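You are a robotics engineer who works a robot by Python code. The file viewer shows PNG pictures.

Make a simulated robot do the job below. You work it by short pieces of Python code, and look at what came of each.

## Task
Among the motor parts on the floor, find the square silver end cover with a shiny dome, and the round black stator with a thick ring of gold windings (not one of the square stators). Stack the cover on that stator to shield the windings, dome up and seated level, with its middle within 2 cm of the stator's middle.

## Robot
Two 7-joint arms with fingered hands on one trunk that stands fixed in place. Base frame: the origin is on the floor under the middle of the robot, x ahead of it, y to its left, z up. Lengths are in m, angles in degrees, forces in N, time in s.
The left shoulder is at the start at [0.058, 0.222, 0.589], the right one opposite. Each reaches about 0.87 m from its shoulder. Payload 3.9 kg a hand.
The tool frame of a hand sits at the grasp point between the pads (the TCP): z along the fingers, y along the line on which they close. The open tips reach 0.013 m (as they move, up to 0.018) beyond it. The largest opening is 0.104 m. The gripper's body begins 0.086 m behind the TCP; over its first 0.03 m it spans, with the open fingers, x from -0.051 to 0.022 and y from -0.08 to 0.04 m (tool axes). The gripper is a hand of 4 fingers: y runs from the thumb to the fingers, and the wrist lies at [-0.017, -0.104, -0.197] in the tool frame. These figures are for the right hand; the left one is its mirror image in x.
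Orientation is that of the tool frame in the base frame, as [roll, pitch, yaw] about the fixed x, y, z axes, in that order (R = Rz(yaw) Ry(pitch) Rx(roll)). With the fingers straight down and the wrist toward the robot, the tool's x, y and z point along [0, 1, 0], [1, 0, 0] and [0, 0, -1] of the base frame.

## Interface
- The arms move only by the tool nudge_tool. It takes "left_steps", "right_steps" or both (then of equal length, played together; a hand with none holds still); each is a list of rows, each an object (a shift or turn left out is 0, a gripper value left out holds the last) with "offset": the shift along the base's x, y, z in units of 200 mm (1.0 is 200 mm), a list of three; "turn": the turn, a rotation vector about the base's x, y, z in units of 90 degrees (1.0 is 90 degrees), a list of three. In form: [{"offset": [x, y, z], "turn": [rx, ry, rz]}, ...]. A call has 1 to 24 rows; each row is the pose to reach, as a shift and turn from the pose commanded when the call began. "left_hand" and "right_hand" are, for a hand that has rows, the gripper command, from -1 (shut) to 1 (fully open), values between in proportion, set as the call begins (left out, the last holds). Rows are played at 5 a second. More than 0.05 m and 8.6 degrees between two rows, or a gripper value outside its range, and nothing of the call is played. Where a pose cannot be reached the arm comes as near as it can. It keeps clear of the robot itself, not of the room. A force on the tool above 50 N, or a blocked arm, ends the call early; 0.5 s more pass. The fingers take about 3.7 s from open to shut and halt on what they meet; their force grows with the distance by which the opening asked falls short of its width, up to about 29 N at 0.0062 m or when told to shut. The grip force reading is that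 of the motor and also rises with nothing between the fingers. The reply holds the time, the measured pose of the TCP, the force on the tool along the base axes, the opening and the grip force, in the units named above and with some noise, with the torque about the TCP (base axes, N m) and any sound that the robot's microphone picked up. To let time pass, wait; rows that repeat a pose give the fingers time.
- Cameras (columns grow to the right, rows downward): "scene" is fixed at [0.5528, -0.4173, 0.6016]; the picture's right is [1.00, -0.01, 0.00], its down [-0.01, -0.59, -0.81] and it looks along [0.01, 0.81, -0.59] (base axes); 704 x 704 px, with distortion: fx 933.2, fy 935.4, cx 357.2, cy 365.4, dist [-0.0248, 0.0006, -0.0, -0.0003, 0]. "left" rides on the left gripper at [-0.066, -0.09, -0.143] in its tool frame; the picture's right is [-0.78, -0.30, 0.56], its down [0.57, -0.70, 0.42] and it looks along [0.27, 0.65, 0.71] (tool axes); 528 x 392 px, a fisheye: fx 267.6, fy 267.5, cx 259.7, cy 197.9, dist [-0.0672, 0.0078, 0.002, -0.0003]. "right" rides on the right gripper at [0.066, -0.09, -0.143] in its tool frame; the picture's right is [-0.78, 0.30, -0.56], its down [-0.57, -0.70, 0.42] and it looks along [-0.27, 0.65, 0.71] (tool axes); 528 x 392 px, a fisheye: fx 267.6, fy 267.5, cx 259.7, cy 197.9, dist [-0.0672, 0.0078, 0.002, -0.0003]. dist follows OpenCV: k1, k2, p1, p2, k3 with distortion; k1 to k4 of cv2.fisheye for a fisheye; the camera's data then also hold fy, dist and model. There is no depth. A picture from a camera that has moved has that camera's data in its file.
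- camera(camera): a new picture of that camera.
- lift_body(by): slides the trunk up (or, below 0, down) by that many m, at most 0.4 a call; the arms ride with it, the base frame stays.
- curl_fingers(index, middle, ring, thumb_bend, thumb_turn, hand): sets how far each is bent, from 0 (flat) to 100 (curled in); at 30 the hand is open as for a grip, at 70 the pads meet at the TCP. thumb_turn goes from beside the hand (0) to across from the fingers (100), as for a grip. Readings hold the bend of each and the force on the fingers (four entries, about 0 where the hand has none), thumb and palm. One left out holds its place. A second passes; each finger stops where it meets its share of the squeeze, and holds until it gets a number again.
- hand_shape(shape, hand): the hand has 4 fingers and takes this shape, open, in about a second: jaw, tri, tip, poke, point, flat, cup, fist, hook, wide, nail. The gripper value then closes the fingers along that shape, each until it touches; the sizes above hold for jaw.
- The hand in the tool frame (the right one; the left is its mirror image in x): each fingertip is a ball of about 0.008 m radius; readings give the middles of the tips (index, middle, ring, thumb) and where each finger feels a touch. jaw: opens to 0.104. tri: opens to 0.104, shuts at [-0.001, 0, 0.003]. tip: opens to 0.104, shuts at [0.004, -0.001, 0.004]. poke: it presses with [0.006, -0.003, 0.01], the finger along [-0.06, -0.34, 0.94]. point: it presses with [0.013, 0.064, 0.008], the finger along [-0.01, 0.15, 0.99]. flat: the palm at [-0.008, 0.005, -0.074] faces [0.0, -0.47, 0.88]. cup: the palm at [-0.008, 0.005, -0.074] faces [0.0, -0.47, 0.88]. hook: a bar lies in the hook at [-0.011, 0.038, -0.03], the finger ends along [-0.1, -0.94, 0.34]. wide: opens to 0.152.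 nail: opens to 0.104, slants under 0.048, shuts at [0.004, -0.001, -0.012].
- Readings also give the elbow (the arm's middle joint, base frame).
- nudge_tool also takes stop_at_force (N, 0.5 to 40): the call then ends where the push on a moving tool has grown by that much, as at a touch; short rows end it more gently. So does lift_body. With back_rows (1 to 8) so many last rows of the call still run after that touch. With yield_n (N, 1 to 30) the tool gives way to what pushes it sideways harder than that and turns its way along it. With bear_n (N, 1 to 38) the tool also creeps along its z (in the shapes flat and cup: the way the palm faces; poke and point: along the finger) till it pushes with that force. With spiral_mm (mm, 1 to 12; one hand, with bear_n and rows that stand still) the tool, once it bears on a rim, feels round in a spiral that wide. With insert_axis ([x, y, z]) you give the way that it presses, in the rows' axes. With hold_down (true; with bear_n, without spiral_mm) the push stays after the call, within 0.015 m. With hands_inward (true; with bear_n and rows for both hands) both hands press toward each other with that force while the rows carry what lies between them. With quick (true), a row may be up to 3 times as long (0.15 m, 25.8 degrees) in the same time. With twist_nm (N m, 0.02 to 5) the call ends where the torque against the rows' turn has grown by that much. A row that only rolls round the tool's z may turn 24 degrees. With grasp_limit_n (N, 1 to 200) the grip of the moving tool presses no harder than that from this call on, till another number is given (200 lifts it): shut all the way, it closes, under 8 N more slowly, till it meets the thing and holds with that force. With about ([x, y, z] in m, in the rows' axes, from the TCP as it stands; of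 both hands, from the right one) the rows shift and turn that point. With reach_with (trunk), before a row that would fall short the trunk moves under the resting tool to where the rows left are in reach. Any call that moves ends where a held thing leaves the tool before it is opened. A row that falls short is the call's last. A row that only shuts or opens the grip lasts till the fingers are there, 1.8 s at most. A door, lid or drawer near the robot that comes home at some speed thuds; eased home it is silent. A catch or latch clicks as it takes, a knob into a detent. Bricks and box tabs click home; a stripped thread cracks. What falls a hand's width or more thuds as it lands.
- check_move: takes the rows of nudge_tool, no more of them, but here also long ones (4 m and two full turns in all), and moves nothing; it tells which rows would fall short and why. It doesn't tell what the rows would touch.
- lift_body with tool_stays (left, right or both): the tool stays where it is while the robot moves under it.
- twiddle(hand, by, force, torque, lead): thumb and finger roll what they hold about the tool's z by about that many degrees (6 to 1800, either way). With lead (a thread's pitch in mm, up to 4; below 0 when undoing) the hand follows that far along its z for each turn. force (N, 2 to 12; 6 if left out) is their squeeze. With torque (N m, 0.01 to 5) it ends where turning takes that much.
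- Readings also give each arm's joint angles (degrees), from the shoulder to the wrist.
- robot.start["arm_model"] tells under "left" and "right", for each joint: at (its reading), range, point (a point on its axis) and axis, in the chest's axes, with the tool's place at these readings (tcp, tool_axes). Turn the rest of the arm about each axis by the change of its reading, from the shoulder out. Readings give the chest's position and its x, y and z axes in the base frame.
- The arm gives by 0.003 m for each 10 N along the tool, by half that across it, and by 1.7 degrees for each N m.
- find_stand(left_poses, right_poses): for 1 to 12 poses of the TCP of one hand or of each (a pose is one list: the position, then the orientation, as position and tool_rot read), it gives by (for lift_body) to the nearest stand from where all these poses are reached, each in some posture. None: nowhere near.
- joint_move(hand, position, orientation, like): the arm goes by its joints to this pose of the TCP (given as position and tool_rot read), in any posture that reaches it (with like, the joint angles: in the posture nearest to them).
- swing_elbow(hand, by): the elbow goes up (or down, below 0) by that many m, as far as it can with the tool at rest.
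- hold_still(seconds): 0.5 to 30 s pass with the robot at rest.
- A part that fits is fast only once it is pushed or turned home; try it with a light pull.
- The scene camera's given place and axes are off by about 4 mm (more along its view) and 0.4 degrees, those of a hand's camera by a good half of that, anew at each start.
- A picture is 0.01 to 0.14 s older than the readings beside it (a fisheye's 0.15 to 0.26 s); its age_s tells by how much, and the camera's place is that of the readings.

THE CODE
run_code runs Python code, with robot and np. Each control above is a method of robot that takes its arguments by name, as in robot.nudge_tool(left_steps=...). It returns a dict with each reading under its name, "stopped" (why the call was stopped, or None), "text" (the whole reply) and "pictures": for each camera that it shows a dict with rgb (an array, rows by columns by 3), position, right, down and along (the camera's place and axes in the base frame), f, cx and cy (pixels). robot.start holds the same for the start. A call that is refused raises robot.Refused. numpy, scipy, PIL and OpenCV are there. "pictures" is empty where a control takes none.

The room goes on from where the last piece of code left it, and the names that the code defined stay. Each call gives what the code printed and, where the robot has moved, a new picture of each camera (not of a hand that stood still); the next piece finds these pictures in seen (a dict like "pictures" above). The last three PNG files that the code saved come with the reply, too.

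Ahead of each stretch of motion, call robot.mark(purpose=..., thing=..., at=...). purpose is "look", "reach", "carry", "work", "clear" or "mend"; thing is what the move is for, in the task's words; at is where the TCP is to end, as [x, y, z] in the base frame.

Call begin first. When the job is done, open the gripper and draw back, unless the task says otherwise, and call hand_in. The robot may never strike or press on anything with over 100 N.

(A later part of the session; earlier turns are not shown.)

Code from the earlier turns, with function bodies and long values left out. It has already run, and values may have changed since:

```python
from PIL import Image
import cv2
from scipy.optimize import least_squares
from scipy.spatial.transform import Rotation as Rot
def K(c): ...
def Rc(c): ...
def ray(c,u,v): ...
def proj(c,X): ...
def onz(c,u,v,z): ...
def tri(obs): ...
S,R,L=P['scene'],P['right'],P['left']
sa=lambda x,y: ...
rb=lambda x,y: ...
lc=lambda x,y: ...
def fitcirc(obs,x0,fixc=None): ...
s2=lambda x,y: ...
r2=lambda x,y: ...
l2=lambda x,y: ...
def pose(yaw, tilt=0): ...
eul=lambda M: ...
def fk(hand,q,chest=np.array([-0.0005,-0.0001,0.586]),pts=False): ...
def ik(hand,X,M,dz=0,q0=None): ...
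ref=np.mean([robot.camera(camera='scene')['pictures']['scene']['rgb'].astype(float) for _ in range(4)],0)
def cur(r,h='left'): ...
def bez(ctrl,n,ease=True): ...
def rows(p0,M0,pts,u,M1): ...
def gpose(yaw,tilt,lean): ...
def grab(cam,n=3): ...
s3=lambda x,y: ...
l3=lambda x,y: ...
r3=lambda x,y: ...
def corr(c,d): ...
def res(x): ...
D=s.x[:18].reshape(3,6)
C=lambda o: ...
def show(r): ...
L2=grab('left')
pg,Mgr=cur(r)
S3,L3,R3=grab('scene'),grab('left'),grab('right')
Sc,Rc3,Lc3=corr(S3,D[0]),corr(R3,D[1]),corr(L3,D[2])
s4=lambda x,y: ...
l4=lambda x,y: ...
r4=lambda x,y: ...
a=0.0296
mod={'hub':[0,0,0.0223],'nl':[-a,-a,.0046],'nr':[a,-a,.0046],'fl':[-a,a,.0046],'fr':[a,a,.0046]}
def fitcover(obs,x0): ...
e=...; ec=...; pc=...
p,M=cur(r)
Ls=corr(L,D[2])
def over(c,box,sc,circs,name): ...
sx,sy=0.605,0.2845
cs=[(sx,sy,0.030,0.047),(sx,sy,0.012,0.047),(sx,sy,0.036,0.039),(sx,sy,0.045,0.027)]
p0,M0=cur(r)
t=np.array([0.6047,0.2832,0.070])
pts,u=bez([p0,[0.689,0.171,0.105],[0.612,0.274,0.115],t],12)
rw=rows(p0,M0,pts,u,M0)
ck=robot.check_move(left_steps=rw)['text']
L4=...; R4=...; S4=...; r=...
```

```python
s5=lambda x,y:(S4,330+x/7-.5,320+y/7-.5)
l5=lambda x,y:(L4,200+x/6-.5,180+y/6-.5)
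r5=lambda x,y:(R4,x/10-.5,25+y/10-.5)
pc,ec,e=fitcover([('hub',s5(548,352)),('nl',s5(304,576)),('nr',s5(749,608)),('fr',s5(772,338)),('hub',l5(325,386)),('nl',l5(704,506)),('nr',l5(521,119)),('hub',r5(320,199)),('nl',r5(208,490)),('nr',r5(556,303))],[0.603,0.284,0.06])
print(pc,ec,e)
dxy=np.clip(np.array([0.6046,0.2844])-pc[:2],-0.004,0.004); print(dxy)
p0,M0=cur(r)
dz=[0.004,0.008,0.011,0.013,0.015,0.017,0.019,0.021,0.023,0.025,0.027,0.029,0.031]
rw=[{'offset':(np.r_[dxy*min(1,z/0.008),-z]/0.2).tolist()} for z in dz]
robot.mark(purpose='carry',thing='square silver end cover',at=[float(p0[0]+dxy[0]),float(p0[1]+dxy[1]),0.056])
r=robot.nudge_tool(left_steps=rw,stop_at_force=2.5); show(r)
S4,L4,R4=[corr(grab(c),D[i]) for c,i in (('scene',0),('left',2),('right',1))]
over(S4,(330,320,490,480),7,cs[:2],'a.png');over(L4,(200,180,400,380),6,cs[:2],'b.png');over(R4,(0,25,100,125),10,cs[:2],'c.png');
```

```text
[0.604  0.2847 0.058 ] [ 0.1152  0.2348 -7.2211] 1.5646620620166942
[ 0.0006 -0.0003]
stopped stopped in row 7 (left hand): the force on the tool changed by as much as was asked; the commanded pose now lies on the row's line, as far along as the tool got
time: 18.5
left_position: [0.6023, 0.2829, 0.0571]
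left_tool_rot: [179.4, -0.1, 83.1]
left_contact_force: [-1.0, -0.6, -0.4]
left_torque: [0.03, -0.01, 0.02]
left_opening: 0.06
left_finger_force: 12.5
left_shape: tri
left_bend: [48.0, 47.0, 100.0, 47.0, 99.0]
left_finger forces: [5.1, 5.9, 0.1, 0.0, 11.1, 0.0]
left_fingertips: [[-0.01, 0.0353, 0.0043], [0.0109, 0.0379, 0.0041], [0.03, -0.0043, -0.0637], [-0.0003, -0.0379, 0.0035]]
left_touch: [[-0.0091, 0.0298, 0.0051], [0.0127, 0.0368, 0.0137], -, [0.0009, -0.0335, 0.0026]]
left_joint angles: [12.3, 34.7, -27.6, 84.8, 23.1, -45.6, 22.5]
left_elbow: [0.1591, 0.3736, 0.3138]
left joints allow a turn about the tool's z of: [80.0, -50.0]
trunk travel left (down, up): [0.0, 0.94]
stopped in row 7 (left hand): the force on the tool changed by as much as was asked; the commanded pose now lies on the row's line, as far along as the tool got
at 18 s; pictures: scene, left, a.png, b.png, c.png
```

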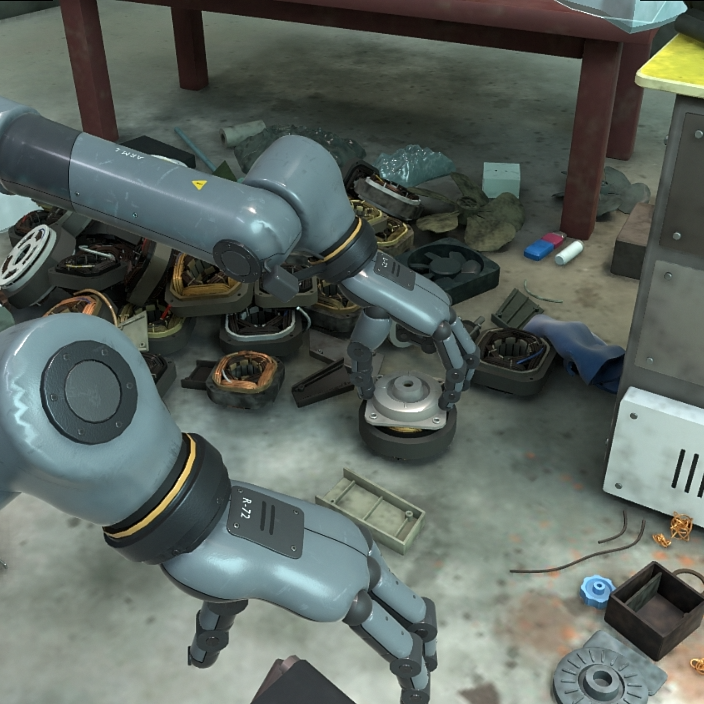

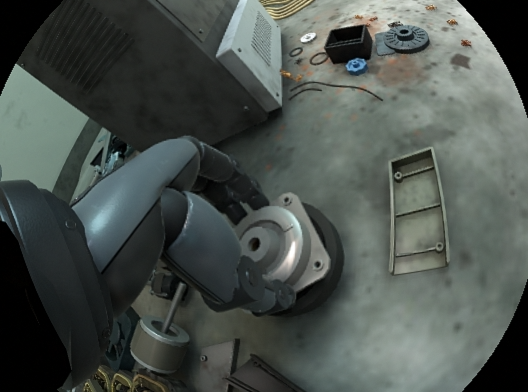

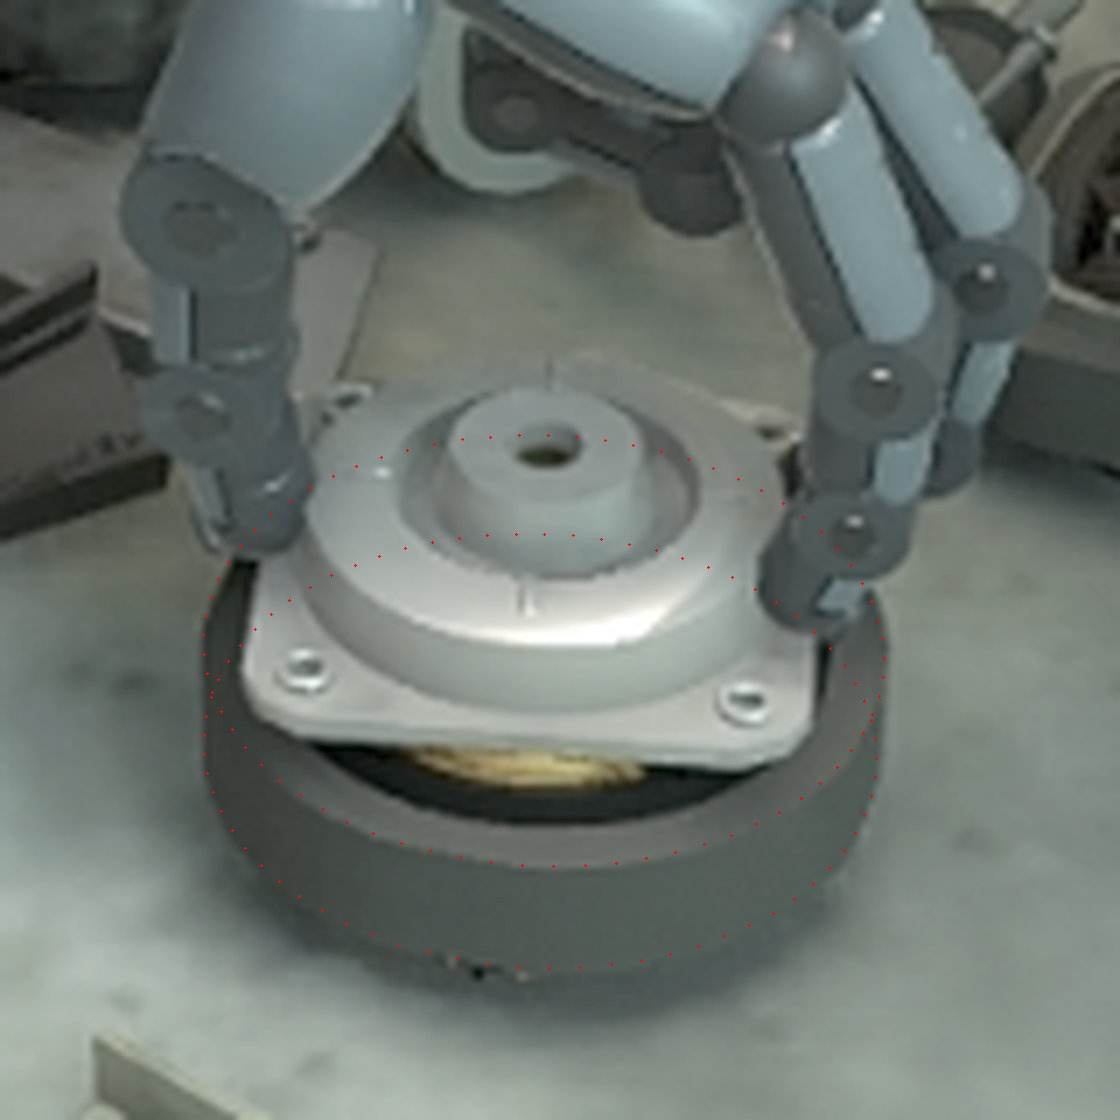

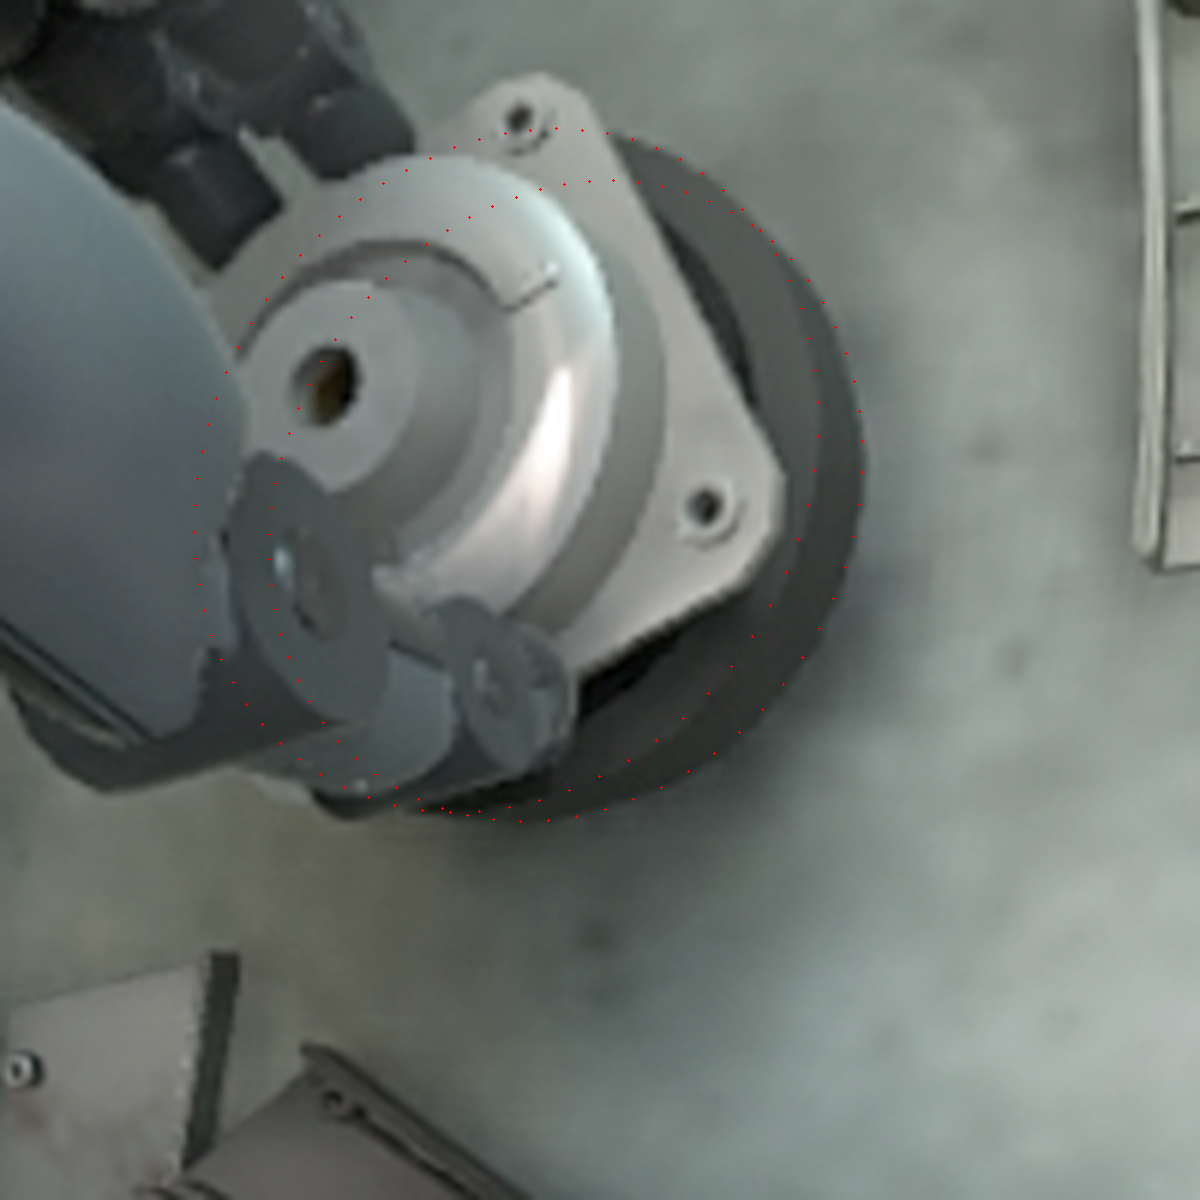

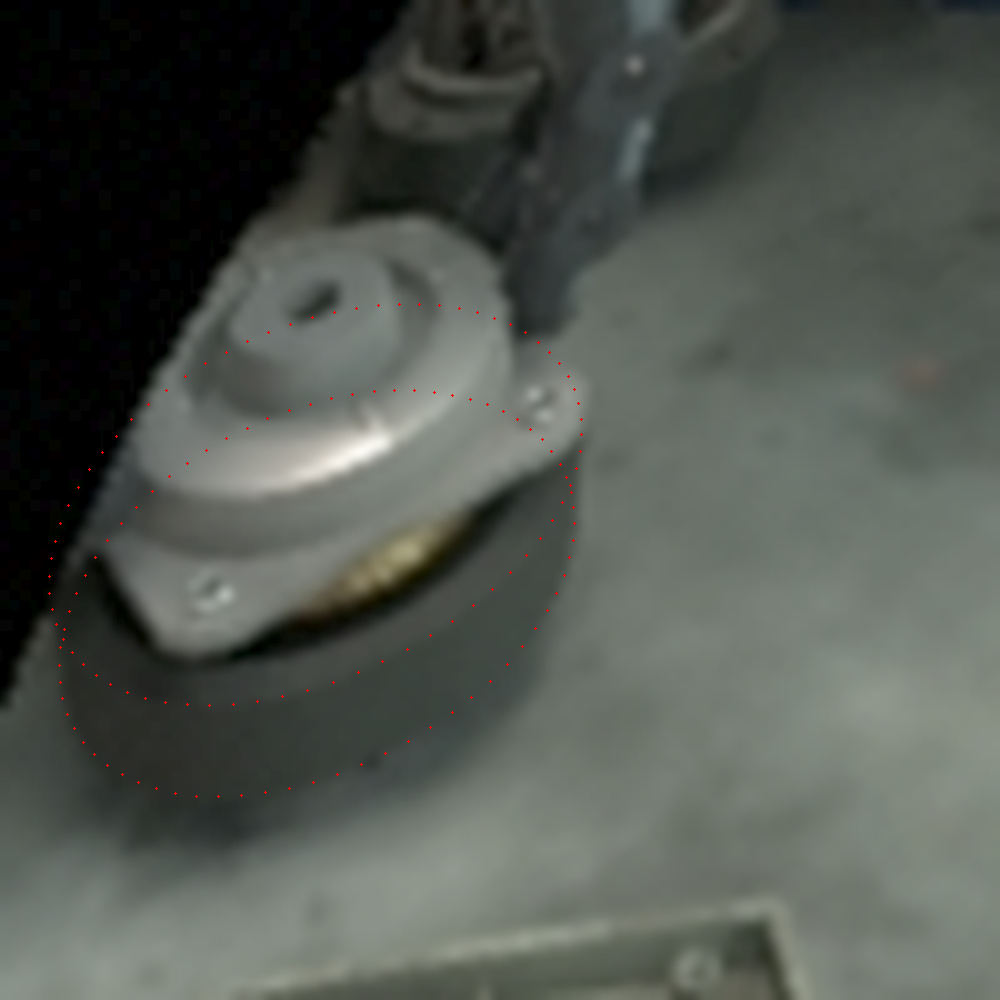

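```python
t=np.array([0.53,0.28,0.19])
robot.mark(purpose='clear',thing='square silver end cover',at=t.tolist())
r=robot.nudge_tool(left_steps=[{'offset':[0,0,0]}],left_hand=0.7); show(r)
if r['left_opening']>0.08 and max(r['left_finger forces'])<0.5:
    p0,M0=cur(r)
    pts,u=bez([p0,p0+[0,0,0.06],p0+[0,0,0.11],t],10)
    r=robot.nudge_tool(left_steps=rows(p0,M0,pts,u,M0),left_hand=1.0); show(r)
S4,L4,R4=[corr(grab(c),D[i]) for c,i in (('scene',0),('left',2),('right',1))]
q=proj(L4,[sx,sy,0.04])[0].astype(int); bx=(int(q[0]-50),int(q[1]-50),int(q[0]+50),int(q[1]+50)); print(bx)
over(S4,(330,320,490,480),7,cs[:2],'a.png');over(L4,bx,10,cs[:2],'b.png');over(R4,(0,25,100,125),10,cs[:2],'c.png');
```

```text
stopped None
time: 20.1
left_position: [0.6023, 0.283, 0.057]
left_tool_rot: [179.5, -0.1, 83.1]
left_contact_force: [1.4, -0.4, -0.2]
left_mean force: [-0.14, -0.01, -0.05]
left_torque: [-0.01, 0.01, -0.02]
left_opening: 0.0891
left_finger_force: 0.0
left_shape: tri
left_bend: [36.0, 36.0, 95.0, 36.0, 98.0]
left_finger forces: [0.1, 0.1, 0.0, 0.0, 0.1, 0.1]
left_fingertips: [[-0.0122, 0.0526, 0.0039], [0.011, 0.0524, 0.0044], [0.0299, -0.0076, -0.054], [0.0003, -0.0528, 0.0034]]
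left_joint angles: [12.4, 34.8, -27.7, 84.8, 23.2, -45.7, 22.5]
left_elbow: [0.159, 0.3761, 0.3138]
left joints allow a turn about the tool's z of: [80.0, -50.0]
trunk travel left (down, up): [0.0, 0.94]
stopped None
time: 22.5
left_position: [0.531, 0.2789, 0.1917]
left_tool_rot: [179.4, -0.2, 83.1]
left_contact_force: [0.7, -0.3, 0.5]
left_torque: [-0.02, 0.06, -0.05]
left_opening: 0.0955
left_finger_force: 0.1
left_shape: tri
left_bend: [31.0, 30.0, 95.0, 36.0, 98.0]
left_finger forces: [0.0, 0.1, 0.1, 0.1, 0.0, 0.0]
left_fingertips: [[-0.0118, 0.0569, 0.0029], [0.0109, 0.0602, 0.0037], [0.0299, -0.0076, -0.054], [-0.0002, -0.0608, 0.0009]]
left_joint angles: [0.3, 45.4, -17.5, 118.9, 26.6, -65.3, 27.9]
left_elbow: [0.0983, 0.4238, 0.3366]
left joints allow a turn about the tool's z of: [210.0, -90.0]
trunk travel left (down, up): [0.0, 0.94]
(250, 192, 350, 292)
at 24 s; pictures: scene, left, a.png, b.png, c.png
```

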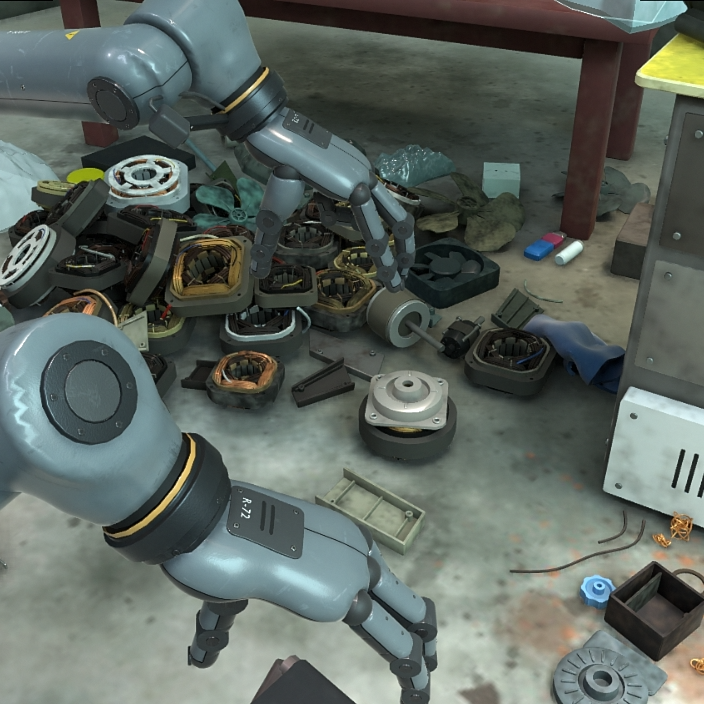

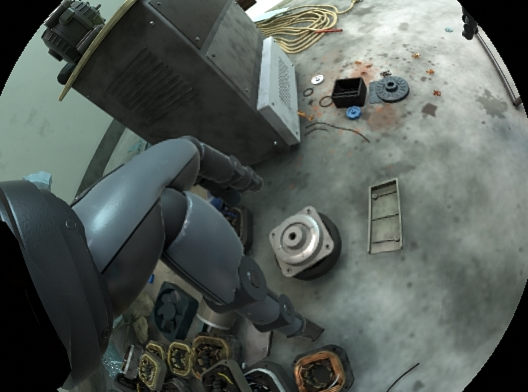

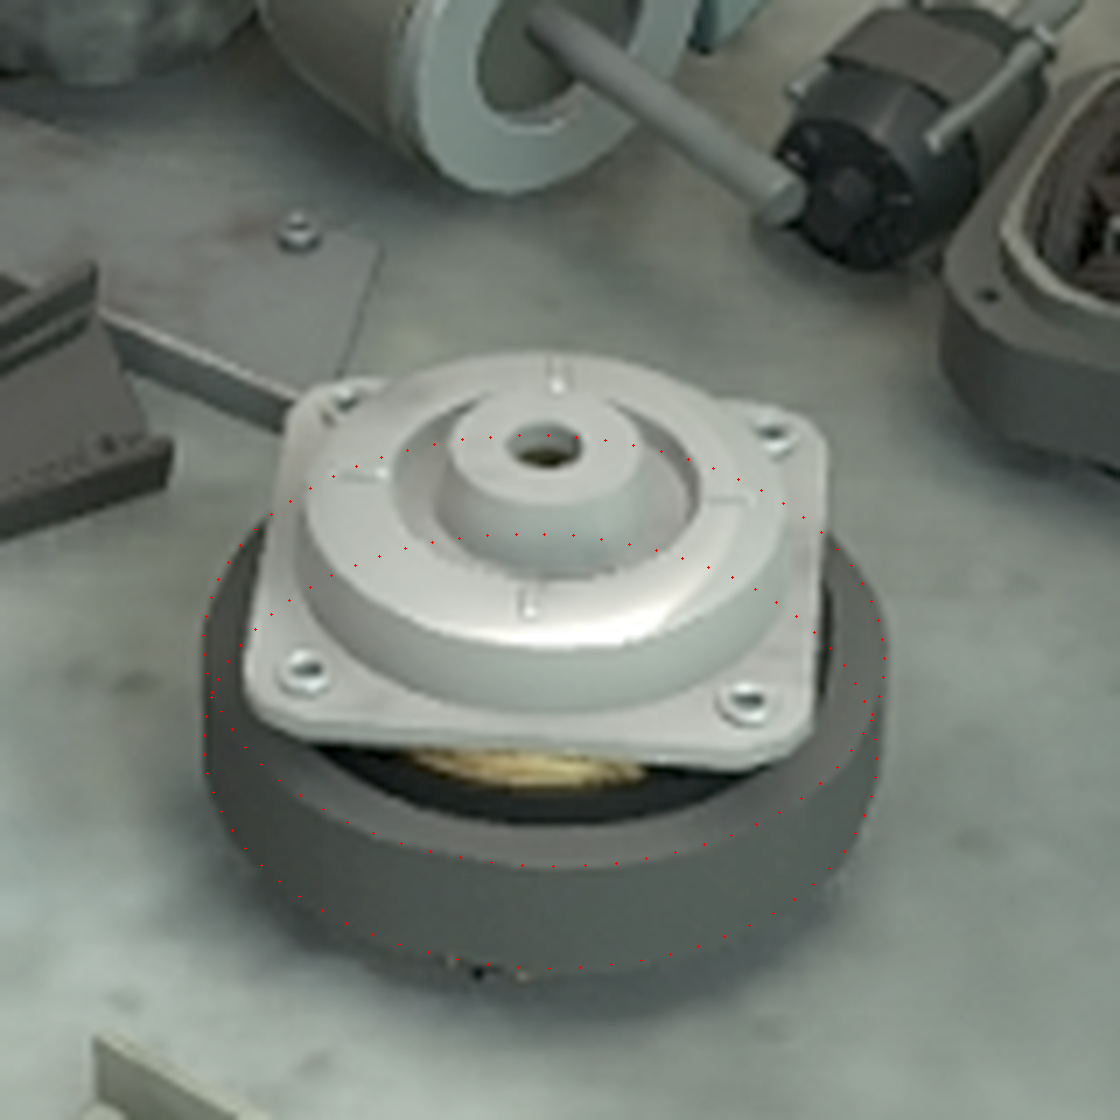

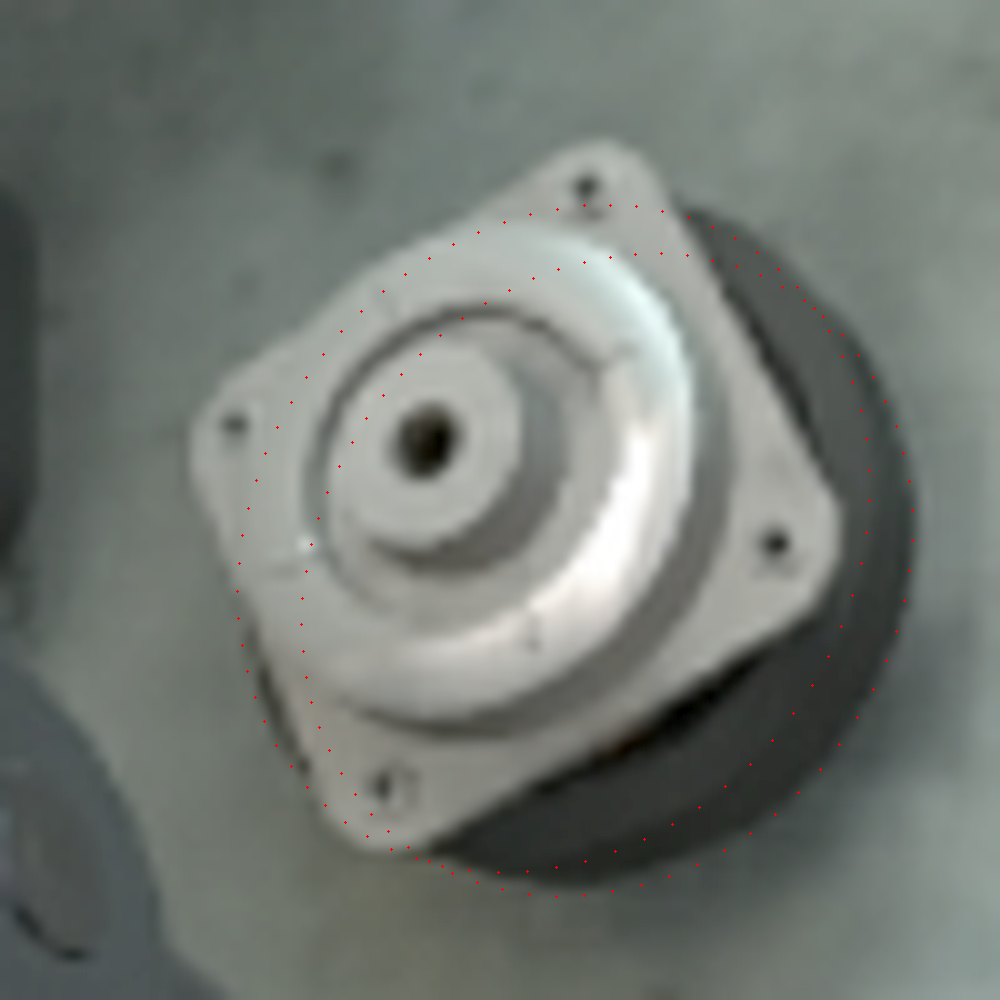

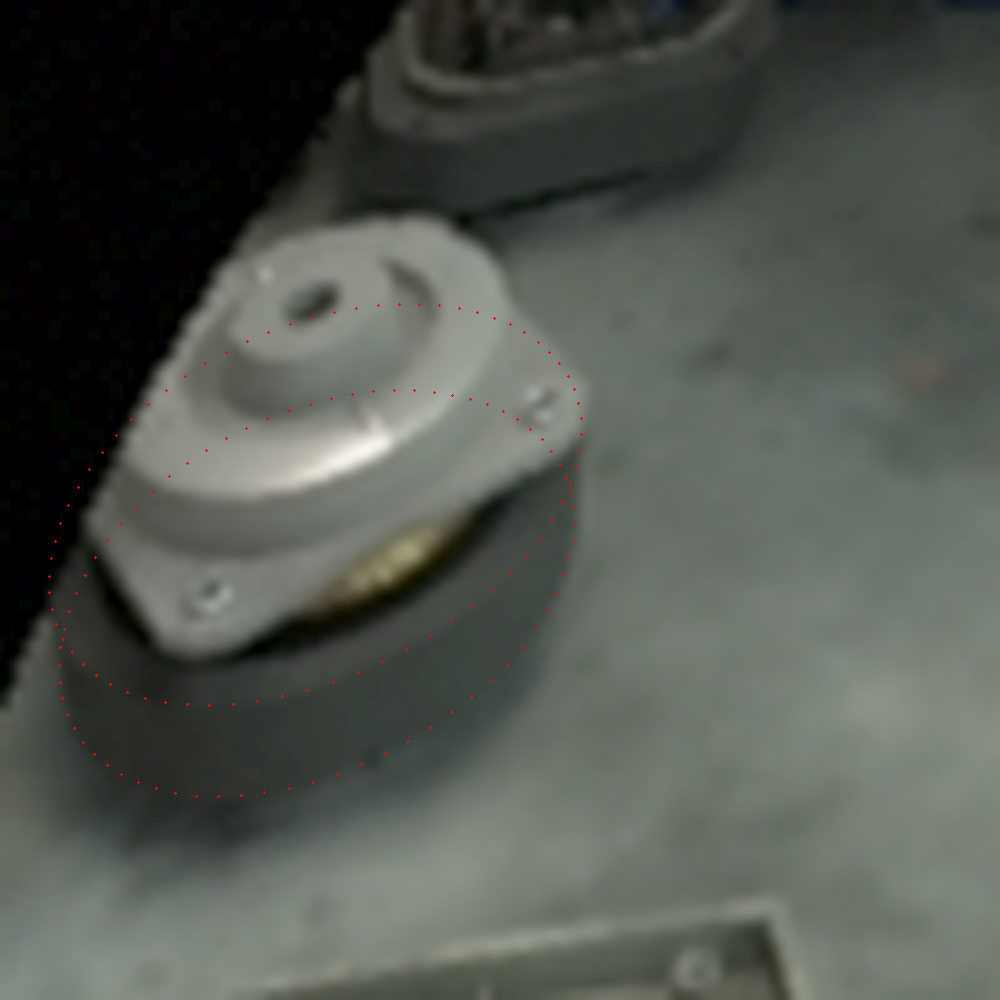

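```python
l6=lambda x,y:(L4,250+x/10-.5,192+y/10-.5)
pc,ec,e=fitcover([('hub',s5(545,444)),('nl',s5(306,669)),('nr',s5(745,700)),('fr',s5(772,431)),('fl',s5(347,399)),('hub',l6(425,441)),('nl',l6(775,543)),('nr',l6(586,187)),('fr',l6(234,426)),('fl',l6(382,786)),('hub',r5(312,304)),('nl',r5(209,593)),('nr',r5(540,402))],[0.603,0.284,0.043])
print(pc,ec,e,'offset mm',1000*np.hypot(pc[0]-sx,pc[1]-sy))
F=grab('scene'); print('change',np.abs(F['rgb'][365:465,355:460].astype(float)-S4['rgb'][365:465,355:460]).mean())
Image.fromarray(np.hstack([ref.astype(np.uint8),F['rgb']])).save('a.png')
```

```text
[0.6043 0.283  0.0434] [ 0.1502 -0.1126 -7.4393] 0.7801963599794135 offset mm 1.648921025482243
change 0.5327301587301587
at 26 s; pictures: a.png
```

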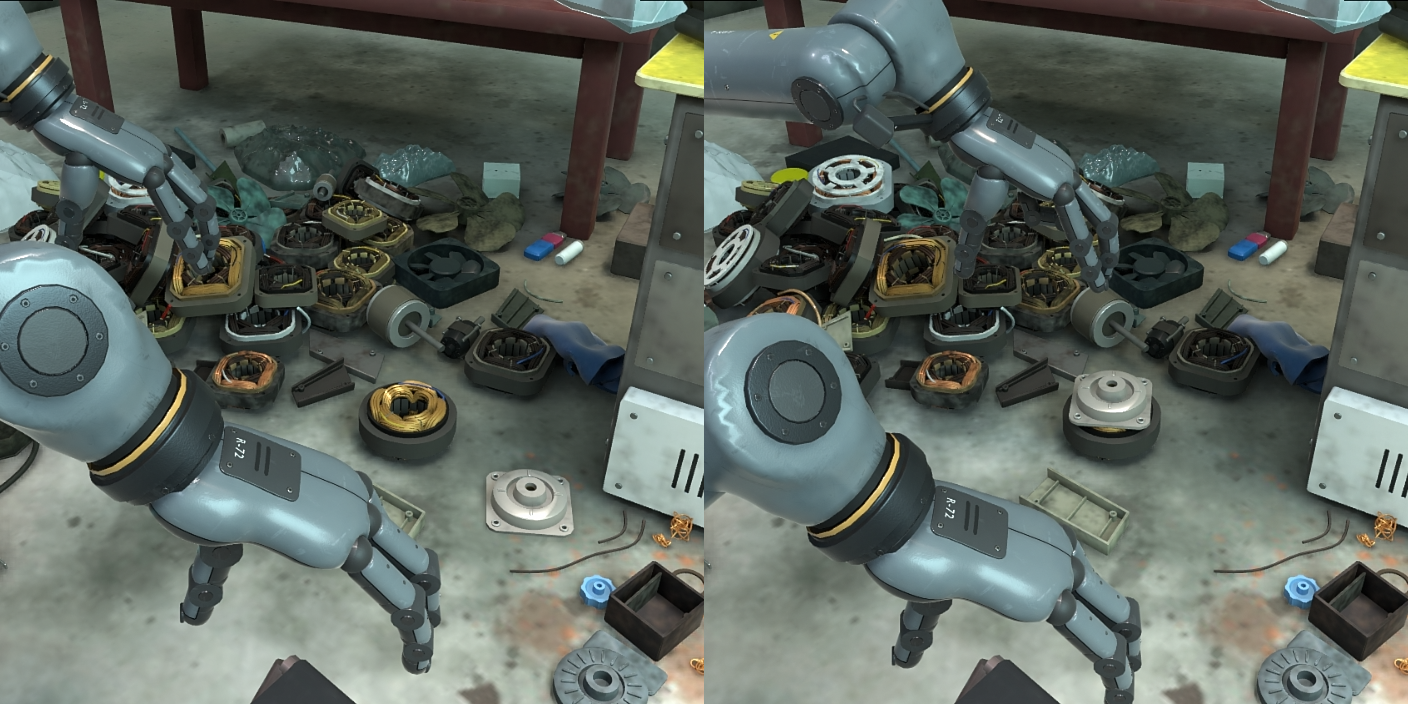

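Request:
hand_in()

```text
Handed in.
```

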